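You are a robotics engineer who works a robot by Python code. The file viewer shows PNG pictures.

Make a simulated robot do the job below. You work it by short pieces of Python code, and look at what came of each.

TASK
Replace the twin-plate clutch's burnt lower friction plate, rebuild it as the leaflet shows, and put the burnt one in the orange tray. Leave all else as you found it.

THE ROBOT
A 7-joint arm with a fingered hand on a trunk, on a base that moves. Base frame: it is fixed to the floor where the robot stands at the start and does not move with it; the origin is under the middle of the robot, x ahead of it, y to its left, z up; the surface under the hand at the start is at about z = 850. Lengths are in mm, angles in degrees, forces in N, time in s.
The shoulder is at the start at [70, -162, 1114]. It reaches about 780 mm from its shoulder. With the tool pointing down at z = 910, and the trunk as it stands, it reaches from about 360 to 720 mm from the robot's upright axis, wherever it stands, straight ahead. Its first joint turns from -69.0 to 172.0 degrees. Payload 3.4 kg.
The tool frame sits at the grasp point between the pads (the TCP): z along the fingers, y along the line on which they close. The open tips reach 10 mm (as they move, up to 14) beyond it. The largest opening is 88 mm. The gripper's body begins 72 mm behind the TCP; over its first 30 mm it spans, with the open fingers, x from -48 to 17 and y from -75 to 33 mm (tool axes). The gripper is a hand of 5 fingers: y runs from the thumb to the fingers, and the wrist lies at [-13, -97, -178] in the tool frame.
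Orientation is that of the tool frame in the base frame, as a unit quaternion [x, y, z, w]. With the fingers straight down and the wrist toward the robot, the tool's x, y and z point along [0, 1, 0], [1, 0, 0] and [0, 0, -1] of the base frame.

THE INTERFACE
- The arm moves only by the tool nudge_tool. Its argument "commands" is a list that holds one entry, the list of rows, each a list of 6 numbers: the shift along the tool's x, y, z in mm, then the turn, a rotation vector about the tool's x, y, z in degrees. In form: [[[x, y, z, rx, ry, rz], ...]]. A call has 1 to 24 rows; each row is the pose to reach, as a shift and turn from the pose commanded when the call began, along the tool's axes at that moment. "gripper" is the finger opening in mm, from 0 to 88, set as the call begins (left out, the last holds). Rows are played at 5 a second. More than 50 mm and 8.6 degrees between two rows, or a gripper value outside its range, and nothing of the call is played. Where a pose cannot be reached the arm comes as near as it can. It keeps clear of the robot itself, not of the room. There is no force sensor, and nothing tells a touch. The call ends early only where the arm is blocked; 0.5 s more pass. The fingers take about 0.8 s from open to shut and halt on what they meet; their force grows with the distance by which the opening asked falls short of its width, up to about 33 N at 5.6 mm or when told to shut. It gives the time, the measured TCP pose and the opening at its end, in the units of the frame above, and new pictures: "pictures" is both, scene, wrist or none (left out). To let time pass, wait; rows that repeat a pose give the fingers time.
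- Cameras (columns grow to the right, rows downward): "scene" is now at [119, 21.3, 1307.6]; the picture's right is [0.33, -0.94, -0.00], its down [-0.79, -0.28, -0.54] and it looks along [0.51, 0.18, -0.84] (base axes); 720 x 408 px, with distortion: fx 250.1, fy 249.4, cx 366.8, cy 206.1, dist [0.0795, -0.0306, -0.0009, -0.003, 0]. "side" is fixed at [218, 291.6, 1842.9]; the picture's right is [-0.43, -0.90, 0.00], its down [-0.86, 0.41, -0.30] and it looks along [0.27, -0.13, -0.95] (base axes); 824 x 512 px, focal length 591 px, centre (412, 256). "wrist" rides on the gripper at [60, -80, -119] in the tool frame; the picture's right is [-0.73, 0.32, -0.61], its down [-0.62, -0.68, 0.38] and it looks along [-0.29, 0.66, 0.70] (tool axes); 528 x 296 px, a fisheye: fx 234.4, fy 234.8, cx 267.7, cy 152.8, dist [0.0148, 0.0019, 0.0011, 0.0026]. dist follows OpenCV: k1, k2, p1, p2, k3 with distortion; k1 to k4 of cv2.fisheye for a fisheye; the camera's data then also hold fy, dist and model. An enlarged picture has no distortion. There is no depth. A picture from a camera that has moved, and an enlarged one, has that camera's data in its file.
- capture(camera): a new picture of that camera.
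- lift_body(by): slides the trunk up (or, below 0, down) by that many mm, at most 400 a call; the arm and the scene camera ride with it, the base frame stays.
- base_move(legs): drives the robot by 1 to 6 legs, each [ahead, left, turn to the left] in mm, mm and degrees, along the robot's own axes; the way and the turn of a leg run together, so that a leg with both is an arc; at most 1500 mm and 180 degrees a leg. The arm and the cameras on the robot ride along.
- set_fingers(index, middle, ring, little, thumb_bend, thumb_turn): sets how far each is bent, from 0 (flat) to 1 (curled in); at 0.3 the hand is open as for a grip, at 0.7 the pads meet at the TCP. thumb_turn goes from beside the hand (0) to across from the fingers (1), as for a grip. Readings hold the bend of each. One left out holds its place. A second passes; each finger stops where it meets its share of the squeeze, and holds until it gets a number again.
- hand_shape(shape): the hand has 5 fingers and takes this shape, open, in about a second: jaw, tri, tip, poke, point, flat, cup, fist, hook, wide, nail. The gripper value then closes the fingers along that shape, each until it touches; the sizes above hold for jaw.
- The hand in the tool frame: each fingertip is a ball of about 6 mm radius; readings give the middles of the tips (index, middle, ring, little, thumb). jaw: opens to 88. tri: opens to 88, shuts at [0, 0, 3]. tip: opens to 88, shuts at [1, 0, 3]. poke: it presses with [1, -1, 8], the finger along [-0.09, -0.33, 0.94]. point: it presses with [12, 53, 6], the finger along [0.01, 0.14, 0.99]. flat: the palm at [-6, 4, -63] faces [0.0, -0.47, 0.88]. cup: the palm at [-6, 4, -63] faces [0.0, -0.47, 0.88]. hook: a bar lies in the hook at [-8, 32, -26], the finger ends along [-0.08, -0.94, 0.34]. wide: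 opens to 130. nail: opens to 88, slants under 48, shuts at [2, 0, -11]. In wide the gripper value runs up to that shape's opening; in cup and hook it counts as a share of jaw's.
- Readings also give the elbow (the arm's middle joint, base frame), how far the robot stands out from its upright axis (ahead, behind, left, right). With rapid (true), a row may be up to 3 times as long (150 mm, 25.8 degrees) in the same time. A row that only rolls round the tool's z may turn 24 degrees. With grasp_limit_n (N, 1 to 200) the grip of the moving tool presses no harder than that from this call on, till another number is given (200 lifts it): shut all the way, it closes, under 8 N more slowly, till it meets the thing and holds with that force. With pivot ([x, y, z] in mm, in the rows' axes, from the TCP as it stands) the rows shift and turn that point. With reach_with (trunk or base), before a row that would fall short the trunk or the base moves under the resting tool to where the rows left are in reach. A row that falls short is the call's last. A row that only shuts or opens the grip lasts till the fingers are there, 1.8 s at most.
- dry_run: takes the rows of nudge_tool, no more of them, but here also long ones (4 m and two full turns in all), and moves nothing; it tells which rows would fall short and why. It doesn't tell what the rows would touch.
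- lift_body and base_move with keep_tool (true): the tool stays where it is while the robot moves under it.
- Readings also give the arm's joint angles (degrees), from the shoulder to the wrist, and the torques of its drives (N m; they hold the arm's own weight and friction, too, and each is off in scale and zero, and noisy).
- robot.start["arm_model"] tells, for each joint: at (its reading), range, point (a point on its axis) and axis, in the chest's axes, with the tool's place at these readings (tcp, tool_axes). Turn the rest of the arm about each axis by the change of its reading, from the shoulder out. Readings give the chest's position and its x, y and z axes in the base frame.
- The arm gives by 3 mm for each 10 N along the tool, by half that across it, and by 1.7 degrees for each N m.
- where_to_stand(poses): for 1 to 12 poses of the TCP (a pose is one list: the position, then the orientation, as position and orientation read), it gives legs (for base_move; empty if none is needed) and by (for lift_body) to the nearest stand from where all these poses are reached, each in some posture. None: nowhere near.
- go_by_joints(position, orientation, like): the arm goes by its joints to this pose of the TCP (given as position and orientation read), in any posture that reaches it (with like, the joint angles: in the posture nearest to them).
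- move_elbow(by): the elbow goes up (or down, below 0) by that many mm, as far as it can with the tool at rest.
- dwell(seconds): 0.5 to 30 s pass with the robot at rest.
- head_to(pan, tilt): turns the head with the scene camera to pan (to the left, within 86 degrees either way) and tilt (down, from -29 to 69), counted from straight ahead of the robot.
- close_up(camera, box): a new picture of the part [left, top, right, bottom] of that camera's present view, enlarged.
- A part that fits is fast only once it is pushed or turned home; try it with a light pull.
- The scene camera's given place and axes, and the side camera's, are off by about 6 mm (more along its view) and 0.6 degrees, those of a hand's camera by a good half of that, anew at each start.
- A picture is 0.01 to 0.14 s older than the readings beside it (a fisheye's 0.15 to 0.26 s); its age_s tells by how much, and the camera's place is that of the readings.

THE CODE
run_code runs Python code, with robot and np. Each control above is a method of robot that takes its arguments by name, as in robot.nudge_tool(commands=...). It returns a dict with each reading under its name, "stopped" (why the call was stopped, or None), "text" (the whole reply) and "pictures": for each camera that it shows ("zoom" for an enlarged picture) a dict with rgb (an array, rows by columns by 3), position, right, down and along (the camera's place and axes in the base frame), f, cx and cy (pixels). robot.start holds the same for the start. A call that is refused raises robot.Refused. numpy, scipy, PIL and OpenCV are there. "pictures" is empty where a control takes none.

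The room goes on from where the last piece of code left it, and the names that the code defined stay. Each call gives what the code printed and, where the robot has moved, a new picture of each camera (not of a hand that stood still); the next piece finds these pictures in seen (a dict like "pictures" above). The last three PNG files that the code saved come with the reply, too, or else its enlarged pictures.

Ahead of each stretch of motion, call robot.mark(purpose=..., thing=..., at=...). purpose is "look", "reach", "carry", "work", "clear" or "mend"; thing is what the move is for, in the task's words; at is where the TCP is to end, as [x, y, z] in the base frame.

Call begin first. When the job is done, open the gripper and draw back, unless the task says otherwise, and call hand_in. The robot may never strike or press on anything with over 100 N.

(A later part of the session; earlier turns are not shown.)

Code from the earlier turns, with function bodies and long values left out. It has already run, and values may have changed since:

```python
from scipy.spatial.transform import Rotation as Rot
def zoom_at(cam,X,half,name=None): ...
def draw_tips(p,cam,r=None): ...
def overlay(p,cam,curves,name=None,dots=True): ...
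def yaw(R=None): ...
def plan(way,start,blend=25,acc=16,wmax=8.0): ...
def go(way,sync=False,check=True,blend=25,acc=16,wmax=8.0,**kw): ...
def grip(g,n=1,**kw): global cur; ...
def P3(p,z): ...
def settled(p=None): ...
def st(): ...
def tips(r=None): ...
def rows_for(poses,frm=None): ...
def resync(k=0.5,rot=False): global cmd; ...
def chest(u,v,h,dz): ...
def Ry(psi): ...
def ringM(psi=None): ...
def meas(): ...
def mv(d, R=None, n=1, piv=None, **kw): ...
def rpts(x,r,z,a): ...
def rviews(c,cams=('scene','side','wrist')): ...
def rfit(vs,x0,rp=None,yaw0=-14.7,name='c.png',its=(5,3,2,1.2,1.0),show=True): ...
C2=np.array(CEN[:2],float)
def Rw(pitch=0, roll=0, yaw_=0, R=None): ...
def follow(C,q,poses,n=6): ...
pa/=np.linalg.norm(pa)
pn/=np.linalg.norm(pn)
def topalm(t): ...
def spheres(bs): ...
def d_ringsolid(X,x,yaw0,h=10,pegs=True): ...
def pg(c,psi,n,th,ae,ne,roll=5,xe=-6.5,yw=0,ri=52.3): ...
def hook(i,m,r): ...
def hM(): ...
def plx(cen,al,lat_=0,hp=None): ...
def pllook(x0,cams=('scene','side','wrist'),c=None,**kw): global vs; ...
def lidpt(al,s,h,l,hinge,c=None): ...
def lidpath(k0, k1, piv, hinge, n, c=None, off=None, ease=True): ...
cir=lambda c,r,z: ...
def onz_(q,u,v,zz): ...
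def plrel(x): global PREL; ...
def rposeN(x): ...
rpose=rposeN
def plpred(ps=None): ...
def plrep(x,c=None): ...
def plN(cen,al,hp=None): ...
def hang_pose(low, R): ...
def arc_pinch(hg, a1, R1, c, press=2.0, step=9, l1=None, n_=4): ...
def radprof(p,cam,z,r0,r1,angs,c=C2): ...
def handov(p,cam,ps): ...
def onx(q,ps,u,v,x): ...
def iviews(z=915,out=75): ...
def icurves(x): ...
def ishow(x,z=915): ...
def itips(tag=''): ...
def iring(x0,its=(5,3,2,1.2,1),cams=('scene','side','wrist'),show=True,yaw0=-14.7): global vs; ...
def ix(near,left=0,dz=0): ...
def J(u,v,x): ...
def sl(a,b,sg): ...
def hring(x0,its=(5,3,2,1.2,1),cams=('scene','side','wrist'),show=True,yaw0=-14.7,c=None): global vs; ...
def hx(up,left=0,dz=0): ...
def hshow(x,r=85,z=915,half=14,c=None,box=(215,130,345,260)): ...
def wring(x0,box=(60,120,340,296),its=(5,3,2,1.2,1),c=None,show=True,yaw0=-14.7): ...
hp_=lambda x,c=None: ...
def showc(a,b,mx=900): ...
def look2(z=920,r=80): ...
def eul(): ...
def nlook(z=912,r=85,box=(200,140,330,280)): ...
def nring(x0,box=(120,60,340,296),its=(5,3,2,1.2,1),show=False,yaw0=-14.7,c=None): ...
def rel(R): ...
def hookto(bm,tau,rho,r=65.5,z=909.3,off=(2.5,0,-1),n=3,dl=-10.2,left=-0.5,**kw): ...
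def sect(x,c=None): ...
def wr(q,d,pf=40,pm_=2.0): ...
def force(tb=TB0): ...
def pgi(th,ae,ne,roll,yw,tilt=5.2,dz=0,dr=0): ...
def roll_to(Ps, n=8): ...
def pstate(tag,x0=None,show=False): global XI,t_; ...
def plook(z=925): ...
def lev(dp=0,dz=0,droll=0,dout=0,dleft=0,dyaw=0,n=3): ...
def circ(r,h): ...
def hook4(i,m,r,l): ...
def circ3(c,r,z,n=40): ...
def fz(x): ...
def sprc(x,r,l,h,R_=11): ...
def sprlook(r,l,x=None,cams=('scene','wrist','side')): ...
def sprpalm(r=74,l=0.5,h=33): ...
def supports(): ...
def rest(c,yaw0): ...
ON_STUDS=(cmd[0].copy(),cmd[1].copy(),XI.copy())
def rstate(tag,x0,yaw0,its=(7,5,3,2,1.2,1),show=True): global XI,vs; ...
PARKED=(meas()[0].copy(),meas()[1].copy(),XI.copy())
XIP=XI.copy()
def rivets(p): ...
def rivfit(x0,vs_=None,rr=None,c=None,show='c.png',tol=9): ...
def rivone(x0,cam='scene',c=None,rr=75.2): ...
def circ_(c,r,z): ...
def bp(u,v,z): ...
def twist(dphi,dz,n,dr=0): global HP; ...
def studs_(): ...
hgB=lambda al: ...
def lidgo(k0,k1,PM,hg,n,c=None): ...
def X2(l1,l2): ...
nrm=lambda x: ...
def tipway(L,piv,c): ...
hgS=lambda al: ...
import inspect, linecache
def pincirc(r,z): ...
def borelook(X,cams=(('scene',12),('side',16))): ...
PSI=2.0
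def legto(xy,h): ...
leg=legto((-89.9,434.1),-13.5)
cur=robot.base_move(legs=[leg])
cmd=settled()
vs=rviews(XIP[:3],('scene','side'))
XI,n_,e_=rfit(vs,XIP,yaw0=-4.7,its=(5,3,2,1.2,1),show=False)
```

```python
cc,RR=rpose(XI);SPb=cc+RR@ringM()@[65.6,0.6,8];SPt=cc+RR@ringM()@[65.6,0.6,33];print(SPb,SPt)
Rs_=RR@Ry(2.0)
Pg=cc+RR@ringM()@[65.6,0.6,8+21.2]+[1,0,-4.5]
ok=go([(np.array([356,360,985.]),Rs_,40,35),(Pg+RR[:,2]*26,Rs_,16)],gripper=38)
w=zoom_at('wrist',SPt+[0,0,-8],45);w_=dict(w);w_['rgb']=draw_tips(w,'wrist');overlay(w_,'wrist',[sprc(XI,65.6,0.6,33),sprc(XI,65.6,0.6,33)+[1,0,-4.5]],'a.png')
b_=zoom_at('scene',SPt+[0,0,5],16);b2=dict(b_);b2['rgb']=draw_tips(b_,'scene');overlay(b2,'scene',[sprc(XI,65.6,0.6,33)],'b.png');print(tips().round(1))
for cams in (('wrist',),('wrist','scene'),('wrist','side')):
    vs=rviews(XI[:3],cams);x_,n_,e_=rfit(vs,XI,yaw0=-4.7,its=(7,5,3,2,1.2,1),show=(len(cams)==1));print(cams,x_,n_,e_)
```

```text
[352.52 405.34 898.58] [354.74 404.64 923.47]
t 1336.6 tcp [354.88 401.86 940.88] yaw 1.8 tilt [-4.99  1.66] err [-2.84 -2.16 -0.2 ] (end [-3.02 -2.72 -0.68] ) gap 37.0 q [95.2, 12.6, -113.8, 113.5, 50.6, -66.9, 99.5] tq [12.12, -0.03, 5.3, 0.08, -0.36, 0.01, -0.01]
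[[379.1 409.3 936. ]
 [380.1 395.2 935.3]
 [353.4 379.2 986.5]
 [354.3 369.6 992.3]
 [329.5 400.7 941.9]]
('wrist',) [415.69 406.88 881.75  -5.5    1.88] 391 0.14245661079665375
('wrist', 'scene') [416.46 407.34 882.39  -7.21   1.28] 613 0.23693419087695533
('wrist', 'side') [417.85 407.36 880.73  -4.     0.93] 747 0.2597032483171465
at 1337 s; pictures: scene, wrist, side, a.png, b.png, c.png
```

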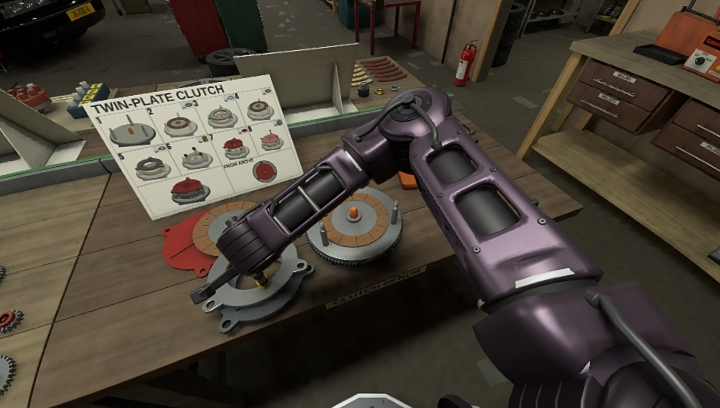

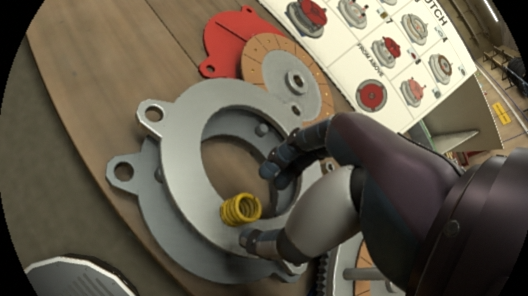

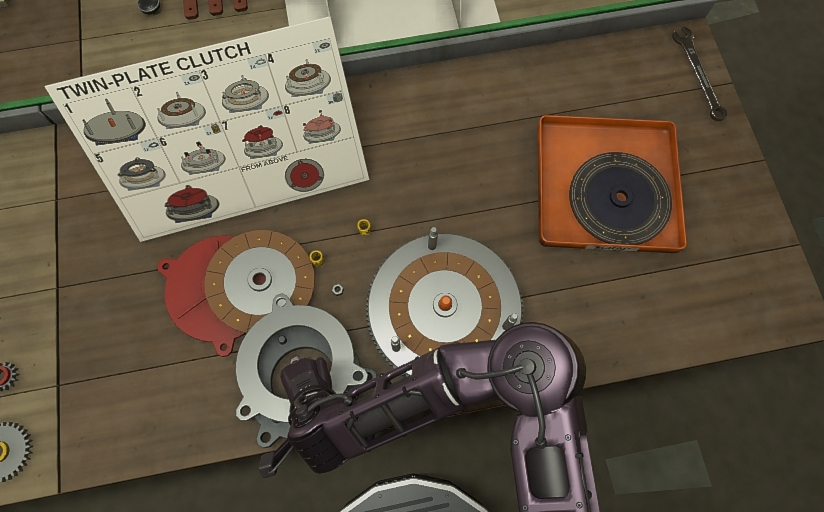

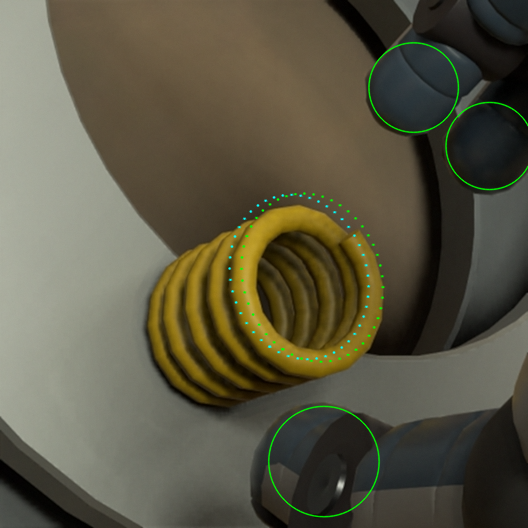

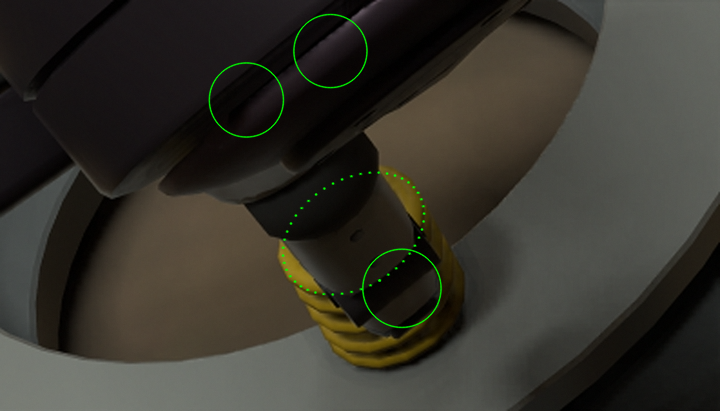

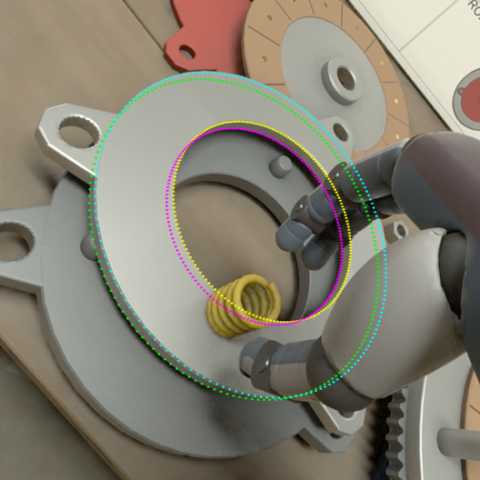

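```python
XW=np.array([415.7,406.9,881.5,-5.3,1.8]);cc,RR=rpose(XW);off=np.array([-2.2,-1.8,-0.2])
sp_=lambda r,l,h: cc+RR@ringM()@[r,l,h]
ok=go([(sp_(65.6,0.4,29.2)-off,Rs_,8)])
grip(16,1,grasp_limit_n=5)
robot.mark(purpose='carry',thing='spacer spring (farther out on the ring)',at=[float(x) for x in sp_(79,0,29.2)])
ok=go([(sp_(67,0.4,32.5)-off,Rs_,4,3),(sp_(78,0,32.5)-off,Rs_,6,3),(sp_(79.5,0,29.0)-off,Rs_,3)],acc=5)
XI=XW.copy();sprlook(79.5,0,cams=('wrist',));print(cur['finger_gap'],((meas()[0]-cc)@RR@ringM()).round(1))
```

```text
t 1338.3 tcp [353.41 404.86 916.63] yaw 1.8 tilt [-4.91  1.61] err [-1.89 -0.94 -0.13] (end [-1.4  -1.1  -0.86] ) gap 37.0 q [91.7, 11.7, -115.1, 111.8, 46.8, -66.5, 100.6] tq [11.48, -0.09, 5.14, 0.37, -0.32, -0.02, 0.07]
t 1339.7 tcp [353.27 404.66 916.31] yaw 1.8 tilt [-4.93  1.61] err [-2.03 -1.15 -0.44] (end [-1.5  -1.3  -1.26] ) gap 17.8 q [91.7, 11.8, -115.2, 111.8, 46.8, -66.5, 100.6] tq [11.66, -0.57, 5.36, -0.18, -0.29, -0.07, 0.0]
tips [[6.4, 14.2, 3.0], [-6.9, 14.1, 2.7], [-21.0, -6.6, -48.8], [-29.8, -6.9, -54.7], [-0.8, -16.0, 2.6]]
t 1341.0 tcp [340.99 403.09 918.74] yaw 1.9 tilt [-4.93  1.68] err [-0.47 -1.81  0.92] (end [-2.06 -1.1  -0.51] ) gap 18.0 q [91.9, 12.1, -116.0, 115.0, 45.4, -67.9, 103.3] tq [11.26, -1.06, 5.31, 0.01, -0.34, -0.14, 0.02]
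18.0 [78.6  0.3 29.5]
at 1341 s; pictures: scene, wrist, side, b.png
```

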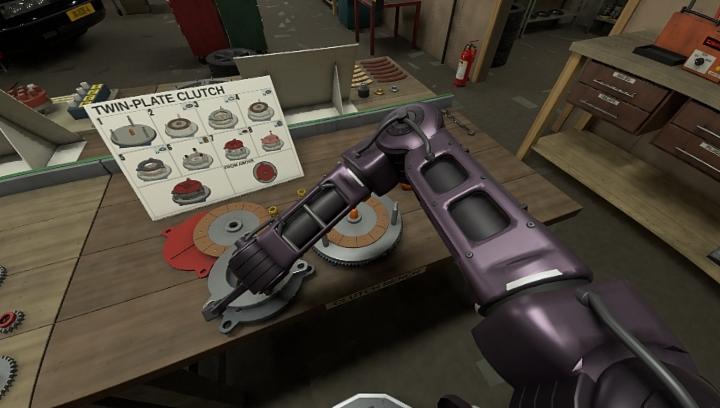

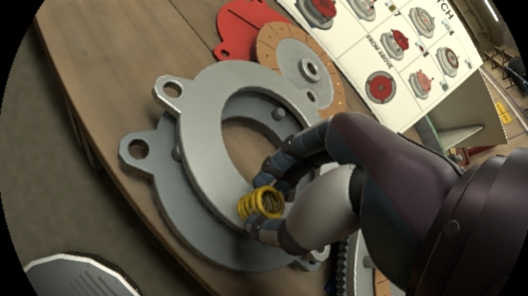

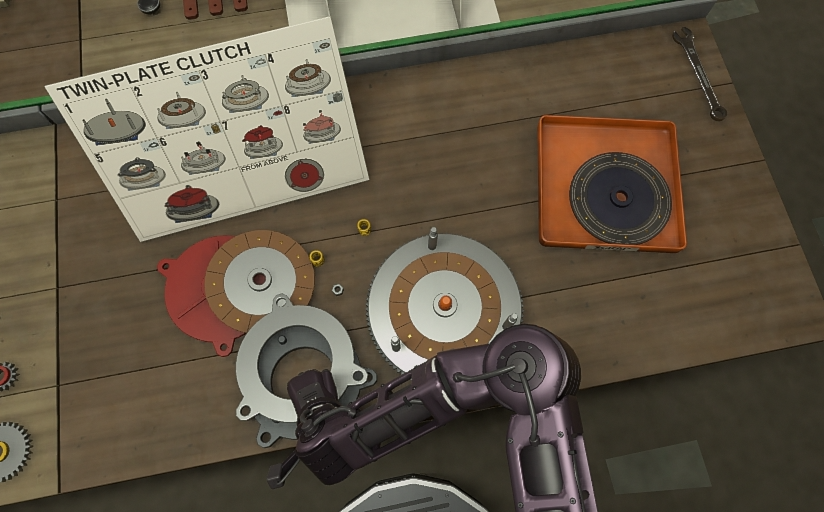

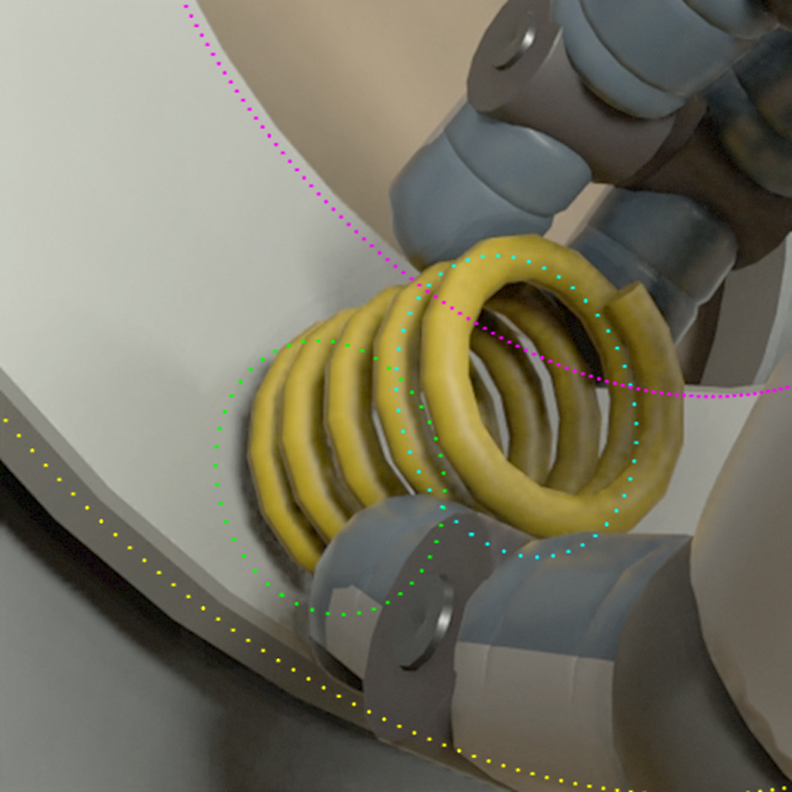

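```python
mv([0.8,0,-1.6],n=1)
robot.mark(purpose='clear',thing='spacer spring',at=(cmd[0]+[6,0,30]).round(0).tolist())
grip(44,1,grasp_limit_n=200)
mv([-6,0,30],Rw(pitch=5),n=4);st()
sprlook(78.5,0,cams=('wrist','side'))
XPt=np.array([389.0,409.0,861.3,-5.3,1.0])
def d_ann(X,x,ri,ro,z0,z1,c0=(0,0)):
    c,R=rpose(x);Y=(X-c)@R;r=np.hypot(Y[:,0]-c0[0],Y[:,1]-c0[1]);dr=np.maximum(ri-r,r-ro);dz=np.maximum(z0-Y[:,2],Y[:,2]-z1)
    return np.hypot(np.maximum(dr,0),np.maximum(dz,0))+np.minimum(np.maximum(dr,dz),0)
def clrI(ps,bs,x,rs=78.5,under=True):
    S=spheres(bs);nm=np.array([s[0] for s in S]);X=ps[0]+np.array([s[1] for s in S])@ps[1].T;r=np.array([s[2] for s in S]);o={}
    D={'ring':d_ann(X,x,60,95,0,8),'spr':d_ann(X,x,-1,11,8,33.5,(ringM()@[rs,0,0])[:2]),'bench':X[:,2]-850.5}
    if under: D['press']=d_ringsolid(X,XPt,-4.7+8,10,True)
    for k,d in D.items():
        for gk,m in (('f',np.array([len(n_)==2 for n_ in nm])),('p',np.array([len(n_)!=2 for n_ in nm]))):
            j=np.where(m)[0][(d-r)[m].argmin()];o[k+':'+nm[j]]=round(float((d-r)[j]),1)
    return o
cc,RR=rpose(XW)
print('PARKED',clrI(PARKED[:2],(.93,.93,.92),PARKED[2]-[1.4,.45,3.3,0,0],rs=70))
for th in (4,8):
  for b in (.70,.76,.80,.84,.88,.93):
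    for dz in ((0,10,20,30) if b<.81 else (0,)):
        P_=pg(cc,PSI,RR[:,2],th,4.0,31,roll=0.8,yw=2,ri=60,xe=-7.5);print(th,b,dz,clrI((P_[0]+[0,0,dz],P_[1]),(b,b,b-.01),XW))
```

```text
t 1342.8 tcp [340.16 402.76 918.02] yaw 1.9 tilt [-4.94  1.58] err [-0.5  -2.12  1.81] (end [-1.06 -1.78  0.49] ) gap 44.2 q [91.7, 12.2, -116.1, 115.0, 45.2, -67.8, 103.4] tq [11.72, -0.55, 5.43, 0.02, -0.3, -0.09, -0.04]
tips [[8.1, 28.8, 3.5], [-6.7, 28.4, 2.9], [-21.3, -5.2, -47.0], [-30.2, -7.4, -52.8], [0.4, -28.6, 1.6]]
t 1344.0 tcp [345.39 401.51 946.37] yaw 2.3 tilt [-9.96  1.47] err [-1.26 -3.57  0.16] (end [-1.76 -1.19 -0.61] ) gap 44.1 q [95.8, 12.7, -112.6, 112.1, 57.9, -65.9, 95.0] tq [12.14, -0.72, 5.43, -0.01, -0.27, -0.09, 0.01]
PARKED {'ring:m2': -8.0, 'ring:meta': 9.3, 'spr:m2': -0.0, 'spr:palm': -3.3, 'bench:r1': 27.7, 'bench:cam': 23.1, 'press:i2': 7.7, 'press:thumb': 15.7}
4 0.7 0 {'ring:r0': 18.7, 'ring:meta': 12.7, 'spr:r0': 27.7, 'spr:palm': -4.3, 'bench:r2': 4.3, 'bench:thumb': 55.6, 'press:r1': 30.5, 'press:thumb': 27.8}
4 0.7 10 {'ring:r2': 21.5, 'ring:meta': 21.9, 'spr:r0': 26.7, 'spr:meta': 5.5, 'bench:r2': 14.3, 'bench:thumb': 65.6, 'press:r2': 30.2, 'press:thumb': 37.7}
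4 0.7 20 {'ring:r2': 17.8, 'ring:meta': 31.1, 'spr:r0': 27.0, 'spr:meta': 14.1, 'bench:r2': 24.3, 'bench:thumb': 75.6, 'press:r2': 30.9, 'press:thumb': 47.7}
4 0.7 30 {'ring:r2': 16.7, 'ring:meta': 40.6, 'spr:r2': 26.8, 'spr:meta': 23.4, 'bench:r2': 34.3, 'bench:thumb': 85.6, 'press:r2': 34.1, 'press:thumb': 57.7}
4 0.76 0 {'ring:r0': 16.7, 'ring:meta': 12.7, 'spr:r0': 26.1, 'spr:palm': -4.3, 'bench:r2': 7.7, 'bench:thumb': 55.6, 'press:r2': 20.8, 'press:thumb': 27.8}
4 0.76 10 {'ring:r2': 10.2, 'ring:meta': 21.9, 'spr:r2': 23.6, 'spr:meta': 5.5, 'bench:r2': 17.7, 'bench:thumb': 65.6, 'press:r2': 20.2, 'press:thumb': 37.7}
4 0.76 20 {'ring:r2': 5.0, 'ring:meta': 31.1, 'spr:r2': 17.4, 'spr:meta': 14.1, 'bench:r2': 27.7, 'bench:thumb': 75.6, 'press:r2': 21.8, 'press:thumb': 47.7}
4 0.76 30 {'ring:r2': 4.1, 'ring:meta': 40.6, 'spr:r2': 14.5, 'spr:meta': 23.4, 'bench:r2': 37.7, 'bench:thumb': 85.6, 'press:r2': 26.6, 'press:thumb': 57.7}
4 0.8 0 {'ring:r2': 11.8, 'ring:meta': 12.7, 'spr:r2': 24.7, 'spr:palm': -4.3, 'bench:i2': 11.5, 'bench:thumb': 55.6, 'press:r2': 14.0, 'press:thumb': 27.8}
4 0.8 10 {'ring:r2': 3.0, 'ring:meta': 21.9, 'spr:r2': 16.3, 'spr:meta': 5.5, 'bench:i2': 21.5, 'bench:thumb': 65.6, 'press:r2': 13.8, 'press:thumb': 37.7}
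4 0.8 20 {'ring:r2': -2.6, 'ring:meta': 31.1, 'spr:r2': 9.7, 'spr:meta': 14.1, 'bench:i2': 31.5, 'bench:thumb': 75.6, 'press:r2': 17.5, 'press:thumb': 47.7}
4 0.8 30 {'ring:r2': -1.3, 'ring:meta': 40.6, 'spr:r2': 7.6, 'spr:meta': 23.4, 'bench:i2': 41.5, 'bench:thumb': 85.6, 'press:r2': 24.1, 'press:thumb': 57.7}
4 0.84 0 {'ring:r2': 6.4, 'ring:meta': 12.7, 'spr:m2': 17.6, 'spr:palm': -4.3, 'bench:i2': 16.3, 'bench:thumb': 55.6, 'press:r2': 7.8, 'press:thumb': 27.8}
4 0.88 0 {'ring:m2': 1.1, 'ring:meta': 12.7, 'spr:m2': 10.4, 'spr:palm': -4.3, 'bench:r1': 20.2, 'bench:thumb': 55.6, 'press:r2': 3.7, 'press:thumb': 27.8}
4 0.93 0 {'ring:m2': -6.4, 'ring:meta': 12.7, 'spr:m2': 1.8, 'spr:palm': -4.3, 'bench:r1': 23.9, 'bench:thumb': 55.6, 'press:r2': 6.4, 'press:thumb': 27.8}
8 0.7 0 {'ring:r0': 18.4, 'ring:meta': 11.0, 'spr:r0': 26.2, 'spr:palm': -5.6, 'bench:r2': 6.1, 'bench:thumb': 52.2, 'press:r1': 30.8, 'press:thumb': 25.0}
8 0.7 10 {'ring:r2': 22.0, 'ring:meta': 20.4, 'spr:r0': 25.2, 'spr:palm': 4.1, 'bench:r2': 16.1, 'bench:thumb': 62.2, 'press:r2': 31.1, 'press:thumb': 35.0}
8 0.7 20 {'ring:r2': 19.1, 'ring:meta': 29.4, 'spr:r0': 26.0, 'spr:meta': 13.0, 'bench:r2': 26.1, 'bench:thumb': 72.2, 'press:r2': 32.3, 'press:thumb': 45.0}
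8 0.7 30 {'ring:r2': 18.2, 'ring:meta': 38.7, 'spr:r2': 28.3, 'spr:meta': 21.9, 'bench:r2': 36.1, 'bench:thumb': 82.2, 'press:r2': 35.9, 'press:thumb': 54.9}
8 0.76 0 {'ring:r0': 16.4, 'ring:meta': 11.0, 'spr:r0': 24.6, 'spr:palm': -5.6, 'bench:r2': 8.6, 'bench:thumb': 52.2, 'press:r2': 22.0, 'press:thumb': 25.0}
8 0.76 10 {'ring:r2': 10.7, 'ring:meta': 20.4, 'spr:r0': 23.6, 'spr:palm': 4.1, 'bench:r2': 18.6, 'bench:thumb': 62.2, 'press:r2': 21.5, 'press:thumb': 35.0}
8 0.76 20 {'ring:r2': 6.3, 'ring:meta': 29.4, 'spr:r2': 18.3, 'spr:meta': 13.0, 'bench:r2': 28.6, 'bench:thumb': 72.2, 'press:r2': 23.4, 'press:thumb': 45.0}
8 0.76 30 {'ring:r2': 5.6, 'ring:meta': 38.7, 'spr:r2': 15.9, 'spr:meta': 21.9, 'bench:r2': 38.6, 'bench:thumb': 82.2, 'press:r2': 28.2, 'press:thumb': 54.9}
8 0.8 0 {'ring:r2': 11.8, 'ring:meta': 11.0, 'spr:r0': 23.6, 'spr:palm': -5.6, 'bench:r2': 12.0, 'bench:thumb': 52.2, 'press:r2': 15.1, 'press:thumb': 25.0}
8 0.8 10 {'ring:r2': 3.3, 'ring:meta': 20.4, 'spr:r2': 16.7, 'spr:palm': 4.1, 'bench:r2': 22.0, 'bench:thumb': 62.2, 'press:r2': 14.9, 'press:thumb': 35.0}
8 0.8 20 {'ring:r2': -1.4, 'ring:meta': 29.4, 'spr:r2': 10.6, 'spr:meta': 13.0, 'bench:r2': 32.0, 'bench:thumb': 72.2, 'press:r2': 18.6, 'press:thumb': 45.0}
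8 0.8 30 {'ring:r2': -0.2, 'ring:meta': 38.7, 'spr:r2': 8.7, 'spr:meta': 21.9, 'bench:r2': 42.0, 'bench:thumb': 82.2, 'press:r2': 25.2, 'press:thumb': 54.9}
8 0.84 0 {'ring:r2': 6.4, 'ring:meta': 11.0, 'spr:m2': 17.8, 'spr:palm': -5.6, 'bench:i2': 16.4, 'bench:thumb': 52.2, 'press:r2': 8.7, 'press:thumb': 25.0}
8 0.88 0 {'ring:m2': 1.2, 'ring:meta': 11.0, 'spr:m2': 10.7, 'spr:palm': -5.6, 'bench:r1': 20.7, 'bench:thumb': 52.2, 'press:r2': 4.0, 'press:thumb': 25.0}
8 0.93 0 {'ring:m2': -6.0, 'ring:meta': 11.0, 'spr:m2': 2.2, 'spr:palm': -5.6, 'bench:r1': 24.1, 'bench:thumb': 52.2, 'press:r2': 5.7, 'press:thumb': 25.0}
at 1344 s; pictures: scene, wrist, side, b.png, c.png
```

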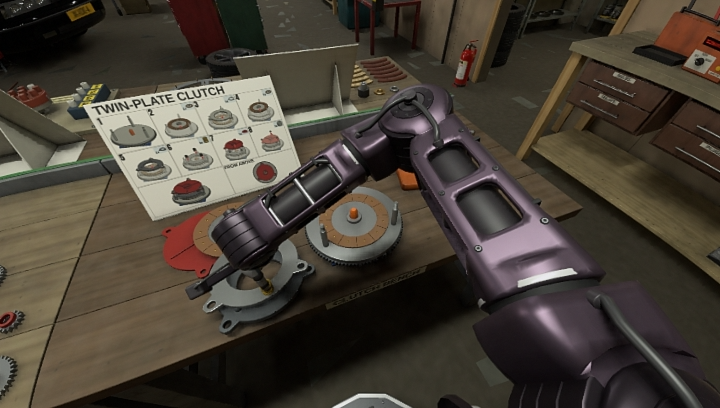

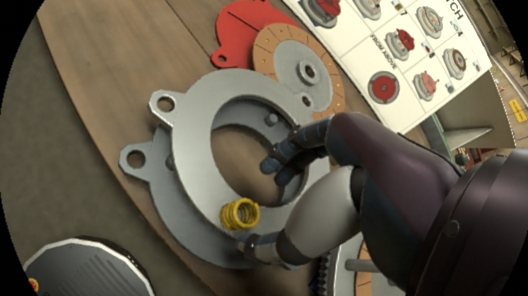

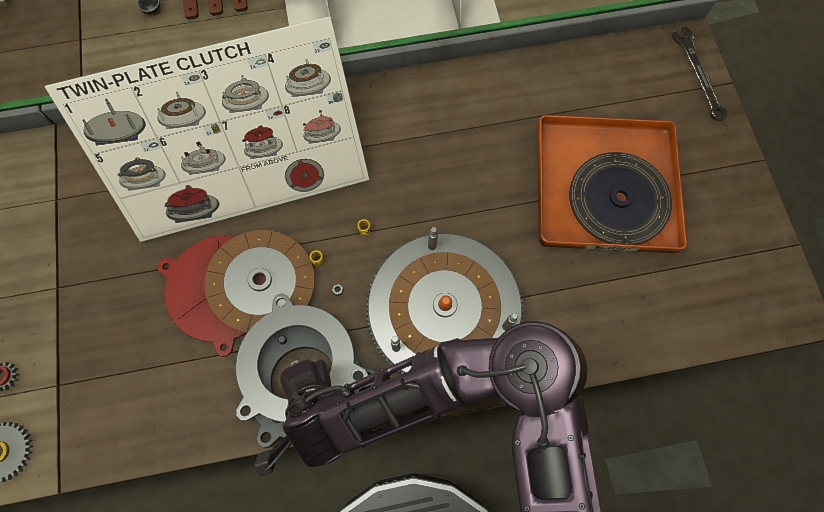

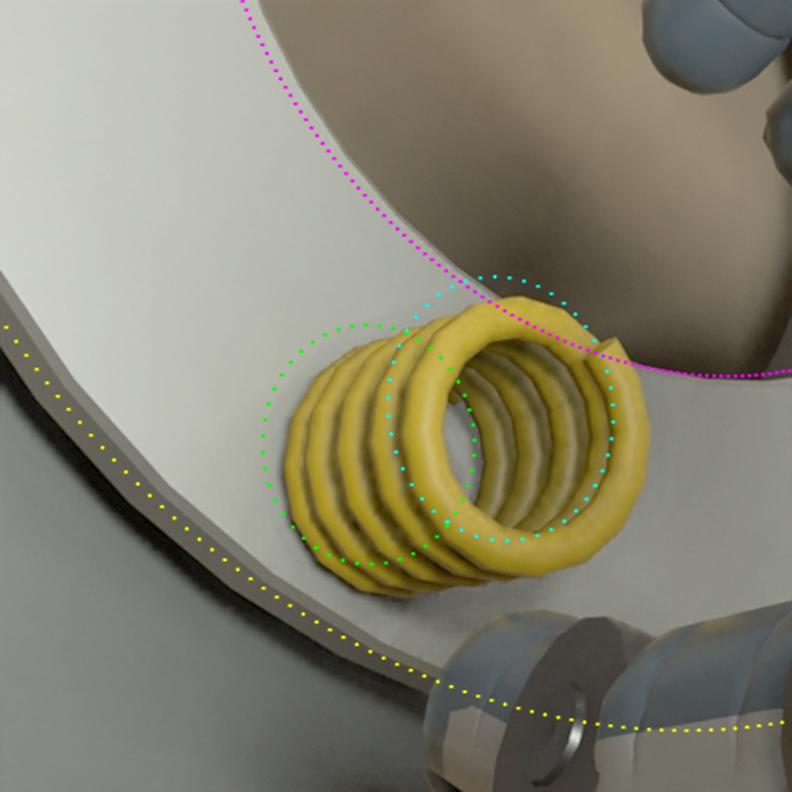

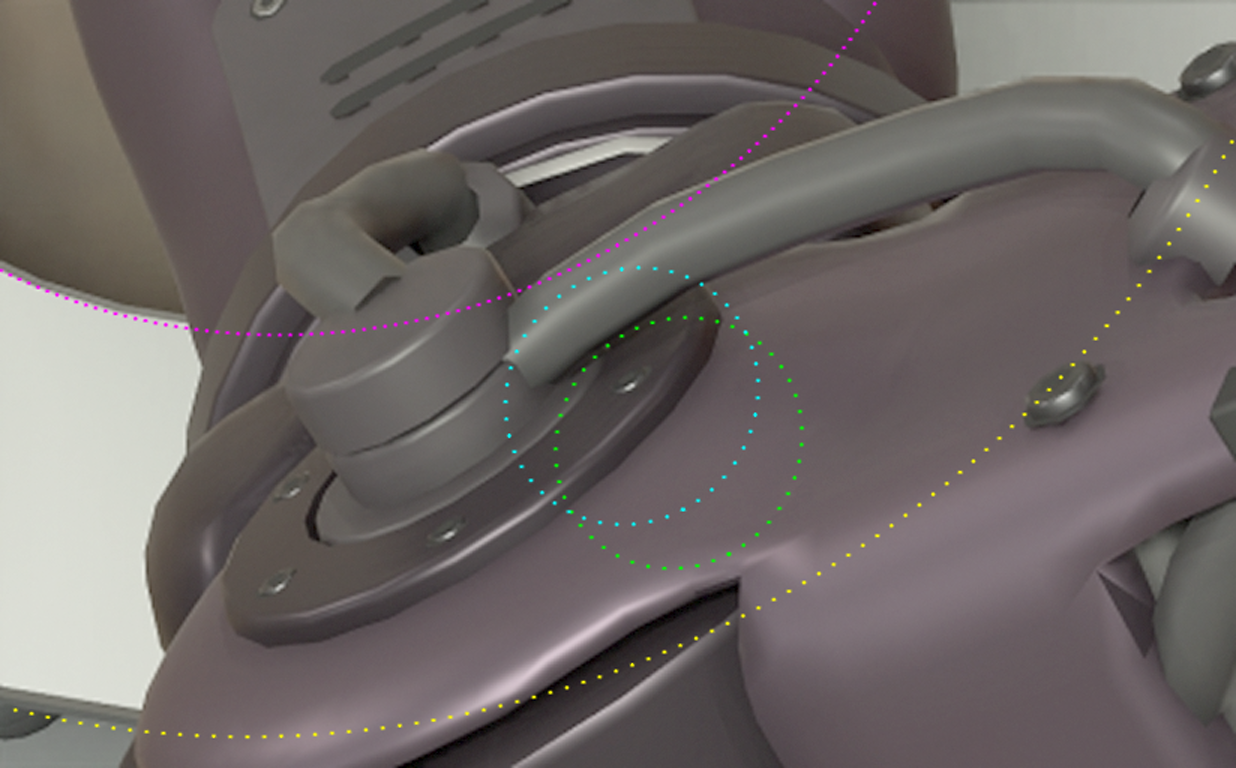

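```python
PSI=3.5
cc,RR=rpose(XW)
Pc=pg(cc,PSI,RR[:,2],5,4.0,32.0,roll=0.8,yw=2,ri=60,xe=-7.5)
Pp=pg(cc+[0,0,8],PSI,np.array([0,0,1.]),21,4.5,31.5,roll=1,yw=2,ri=60,xe=-7.5)
Pu=(Pp[0]+[0,0,115],Pp[1])
Ps=pg(P3(C2,1003),PSI-10,np.array([0,0,1.]),21,4.5,31.5,roll=1,yw=2,ri=60,xe=-7.5)
Pd=(Ps[0]-[0,0,88],Ps[1])
way=[(np.array([390,410,945.]),Pc[1]),(Pc[0]+[4,0,30],Pc[1]),Pc,Pp,Pu,Ps,Pd]
Cn=(np.array(cur['chest position']),np.array(cur['chest axes']).T);qq=np.array(cur['joint angles'],float)
for o in follow(Cn,qq,[cmd]+way): print(o)
print(robot.dry_run(commands=[rows_for(way,cmd)])['text'])
print([w[0].round(0) for w in way],ON_STUDS[0],PARKED[0])
print(np.degrees(Rot.from_matrix(Ps[1]@ON_STUDS[1].T).as_rotvec()))
for p in plan([(w[0],w[1],20,20) for w in way[:3]],cmd): print(p[0].round(0),clrI(p,(.745,.745,.735),XW))
```

```text
(1, array([  94.,    7., -131.,  119.,    5.,  -80.,  130.]), array([ 242.,  172., 1221.]))
(0, array([  77.,   12., -124.,  113.,   -6.,  -80.,  119.]), array([ 223.,  151., 1132.]))
(1, array([ 49.,  20., -97., 109., -19., -72.,  91.]), array([ 145.,  129., 1018.]))
(12, array([  9.,  13., -57., 102., -62., -40.,  77.]), array([ -4., 203., 915.]))
(22, array([ 12.,   9., -52., 122., -37., -52.,  45.]), array([ 18., 217., 917.]))
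(14, array([  1.,  41., -22., 128., -19., -37.,  56.]), array([-71.,  66., 975.]))
(18, array([ -6.,  29., -18., 113., -34., -19.,  60.]), array([-93., 122., 941.]))
every row is in reach
fingertips at the last pose, as now bent (base frame): [[385.0, 167.0, 917.0], [383.0, 152.0, 917.0], [322.0, 142.0, 924.0], [317.0, 133.0, 926.0], [346.0, 162.0, 875.0]]
[array([390., 410., 945.]), array([381., 414., 892.]), array([377., 414., 862.]), array([384., 414., 873.]), array([384., 414., 988.]), array([365., 162., 987.]), array([365., 162., 899.])] [364.59 164.72 953.32] [386.7  421.67 871.74]
[-0.37  0.18  1.28]
[349. 405. 946.] {'ring:i2': 48.1, 'ring:palm': 107.9, 'spr:i2': 22.6, 'spr:palm': 83.3, 'bench:i2': 93.7, 'bench:palm': 150.3, 'press:i2': 68.8, 'press:palm': 120.6}
[355. 406. 946.] {'ring:i2': 48.3, 'ring:palm': 109.4, 'spr:i2': 23.0, 'spr:palm': 84.9, 'bench:i2': 93.5, 'bench:palm': 151.8, 'press:i2': 69.5, 'press:palm': 122.2}
[363. 407. 946.] {'ring:i2': 48.6, 'ring:palm': 110.7, 'spr:i2': 24.9, 'spr:palm': 86.3, 'bench:i2': 93.1, 'bench:palm': 153.1, 'press:r2': 70.5, 'press:palm': 123.5}
[372. 408. 945.] {'ring:i2': 49.4, 'ring:meta': 105.8, 'spr:i2': 28.4, 'spr:meta': 86.4, 'bench:i2': 92.6, 'bench:palm': 153.3, 'press:r2': 70.5, 'press:thumb': 120.5}
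[379. 409. 944.] {'ring:r2': 49.1, 'ring:meta': 98.3, 'spr:r2': 30.3, 'spr:meta': 79.2, 'bench:i2': 90.7, 'bench:meta': 146.5, 'press:r2': 69.8, 'press:thumb': 113.1}
[383. 410. 941.] {'ring:r2': 47.2, 'ring:meta': 90.4, 'spr:r2': 30.6, 'spr:meta': 71.6, 'bench:r2': 87.5, 'bench:thumb': 137.6, 'press:r2': 68.2, 'press:thumb': 105.4}
[387. 411. 930.] {'ring:r2': 38.8, 'ring:meta': 77.7, 'spr:r2': 27.9, 'spr:meta': 59.2, 'bench:r2': 76.4, 'bench:thumb': 124.5, 'press:r2': 61.4, 'press:thumb': 92.5}
[384. 413. 911.] {'ring:r2': 22.1, 'ring:meta': 58.9, 'spr:r2': 23.1, 'spr:meta': 40.8, 'bench:r2': 57.3, 'bench:thumb': 105.4, 'press:r2': 45.7, 'press:thumb': 74.8}
[381. 414. 892.] {'ring:r2': 11.4, 'ring:meta': 40.5, 'spr:r2': 21.8, 'spr:meta': 23.4, 'bench:r2': 38.2, 'bench:thumb': 86.3, 'press:r2': 31.7, 'press:thumb': 58.0}
[379. 414. 873.] {'ring:r2': 12.9, 'ring:meta': 23.0, 'spr:r2': 26.1, 'spr:meta': 6.4, 'bench:r2': 19.0, 'bench:thumb': 67.2, 'press:r2': 23.8, 'press:thumb': 39.2}
[377. 414. 862.] {'ring:r0': 17.6, 'ring:meta': 13.3, 'spr:r0': 26.1, 'spr:palm': -3.6, 'bench:r2': 7.8, 'bench:thumb': 55.9, 'press:r2': 23.2, 'press:thumb': 28.0}
at 1344 s; pictures: scene, wrist, side
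```

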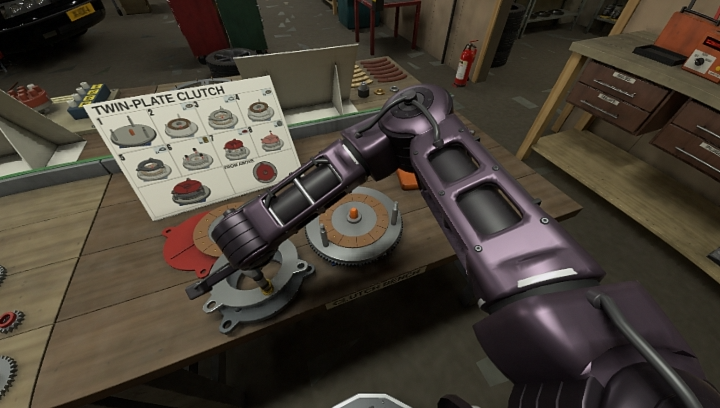

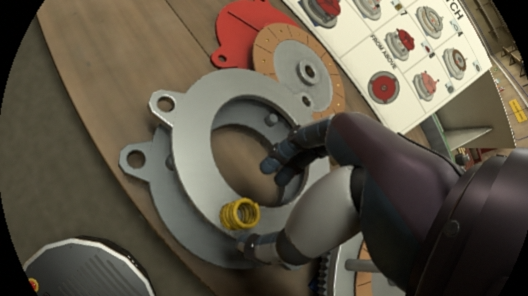

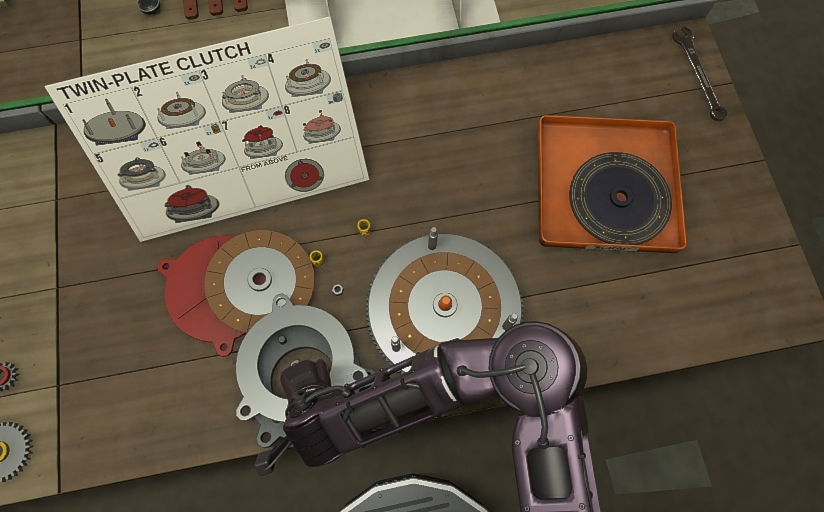

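```python
robot.mark(purpose='reach',thing='intermediate ring',at=Pc[0].round(0).tolist())
hook(.745,.745,.735)
ok=go([(np.array([388,412,940.]),Pc[1],20,15),(Pc[0]+[7,1.5,50],Pc[1],14)])
print(cur['elbow'],cur['bend'])
Cn=(np.array(cur['chest position']),np.array(cur['chest axes']).T);qq=np.array(cur['joint angles'],float)
for o in follow(Cn,qq,[cmd]+way[1:]): print(o)
```

```text
1345.3 bend [0.74, 0.74, 0.82, 0.72, 0.04, 0.47] tips [[4.6, -2.0, -1.5], [-9.7, -1.6, -2.2], [-21.4, -6.8, -24.1], [62.8, -59.2, -26.8]] None
t 1347.6 tcp [384.98 412.56 911.91] yaw 3.9 tilt [26.5   5.27] err [ 0.74 -2.91  0.06] (end [-0.93 -2.77 -0.46] ) gap 103.7 q [90.7, 4.0, -134.4, 115.9, 2.5, -80.8, 132.5] tq [11.96, -0.59, 4.6, 0.51, -0.37, -0.52, 0.02]
[246.1, 184.0, 1197.3] [0.74, 0.74, 0.73, 0.0, 0.0, 0.04]
(0, array([  69.,   16., -114.,  114.,   -9.,  -79.,  107.]), array([ 201.,  134., 1094.]))
(3, array([ 37.,  20., -82., 110., -21., -68.,  78.]), array([105., 139., 977.]))
(18, array([  8.,  12., -56., 103., -61., -39.,  75.]), array([ -6., 206., 912.]))
(21, array([ 12.,   9., -51., 123., -37., -53.,  45.]), array([ 19., 218., 915.]))
(13, array([  1.,  41., -22., 128., -18., -37.,  55.]), array([-71.,  66., 973.]))
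(18, array([ -6.,  30., -18., 113., -33., -19.,  59.]), array([-93., 121., 939.]))
at 1348 s; pictures: scene, wrist, side
```

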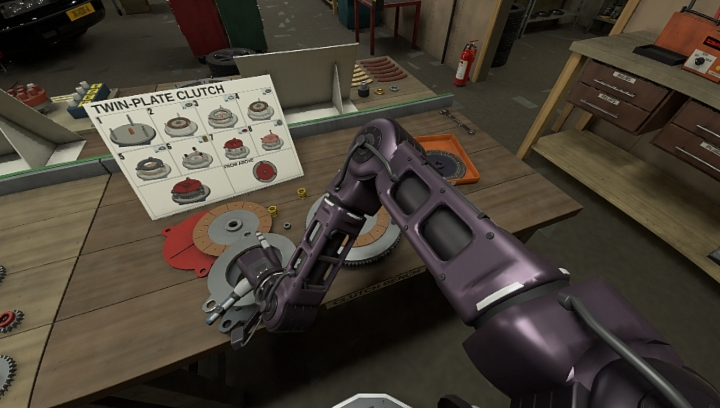

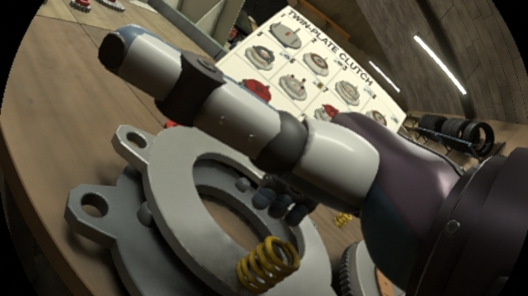

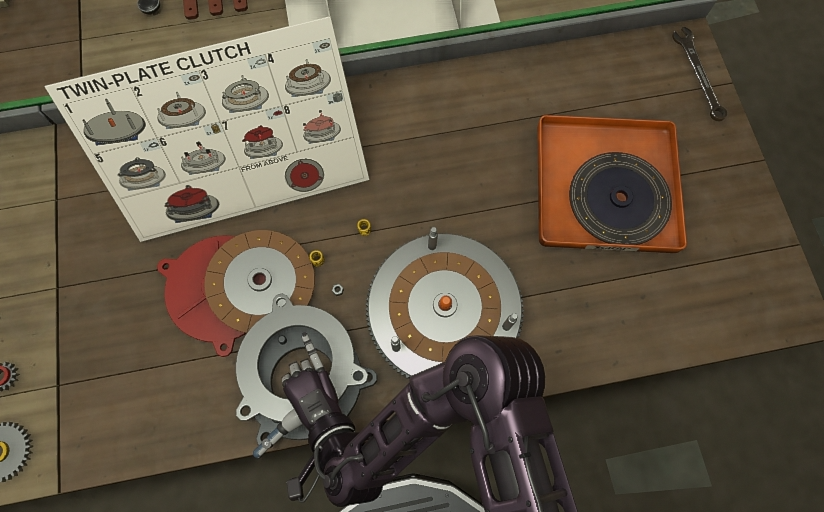

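```python
cur=robot.move_elbow(by=-220);print(cur['joint angles'],cur['elbow'],cur['position'],cur['stopped'],cur['time'])
pm,Rm=settled();off=pm-cmd[0];print(off,np.degrees(Rot.from_matrix(Rm@cmd[1].T).as_rotvec()))
cmd=(pm,Rm)
ok=go([(Pc[0]+[4,0,24],Pc[1],14,10),(Pc[0]+[0.5,0,7],Pc[1],7)],acc=6)
def wring(x0,yaw0=-4.7,cams=('wrist',),show=False):
    v_=rviews(np.array(x0)[:3],cams);x_,n_,e_=rfit(v_,x0,yaw0=yaw0,its=(6,4,3,2,1.2,1),show=show);print(cams,x_.round(1),n_,round(e_,2));return x_
def inhand(x,rs=78.5,ls=0):
    pm,Rm=meas();c,R=rpose(x);n=R[:,2]@Rm;a=np.radians(PSI+180+np.linspace(-40,40,321))
    E_=np.array([topalm(v) for v in (rpts(x,60,0,a)-pm)@Rm]);S_=np.array([topalm(v) for v in (sprc(x,rs,ls,33)-pm)@Rm]);tq=(pm+np.array(cur['fingertips'])@Rm.T-c)@R
    print('  t',cur['time'],'theta %.1f roll %.1f'%(np.degrees(np.arctan2(n@pa,-(n@pn))),np.degrees(np.arcsin(n[0]))),'edge',E_[np.abs(E_[:,0]+8).argmin()],'centre',topalm((c-pm)@Rm),'spring top',S_.mean(0).round(1),'deepest',S_[S_[:,2].argmin()])
    print('  err',((pm-cmd[0])@ringM()).round(1),'rot',np.degrees(Rot.from_matrix(Rm@cmd[1].T).as_rotvec()@ringM()).round(1),'bend',cur['bend'][:3],'tips r,h',[[round(float(np.hypot(*t[:2])),1),round(float(t[2]),1)] for t in tq[:3]],'tq',cur['joint torques'])
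x1=wring(XW,show=True);x2=wring(XW,cams=('scene','side'));inhand(XW)
XI=XW.copy();sprlook(78.5,-1,cams=('wrist','scene'))
```

```text
[90.7, 4.0, -134.3, 115.9, 2.6, -80.8, 132.4] [242.5, 184.7, 1197.7] [383.2, 412.5, 911.8] None 1348.0
[ 0.57 -2.98  0.41] [-0.03  0.07  0.11]
t 1349.9 tcp [376.4  417.32 867.48] yaw 3.8 tilt [26.12  5.3 ] err [-1.33  3.35 -1.38] (end [-1.23  2.13 -2.76] ) gap 103.7 q [91.0, -6.8, -146.7, 110.4, 3.4, -80.8, 147.4] tq [10.88, -0.13, 3.43, -0.48, -0.29, -0.53, 0.02]
('wrist',) [413.5 406.5 882.1  -6.8   1.4] 378 0.17
('scene', 'side') [417.2 407.1 884.8  -5.    1.7] 813 0.14
  t 1349.9 theta 4.6 roll 0.8 edge [-8.1  4.5 37. ] centre [-12.7  64.1  41.7] spring top [ -9.3 -11.7   2.6] deepest [ -8.9 -22.4   1.7]
  err [ 1.1  2.8 -2.1] rot [-0.   0.4  0. ] bend [0.74, 0.74, 0.73] tips r,h [[42.9, -18.3], [39.3, -17.7], [40.2, -15.7]] tq [10.88, -0.13, 3.43, -0.48, -0.29, -0.53, 0.02]
at 1350 s; pictures: scene, wrist, side, c.png, a.png, b.png
```

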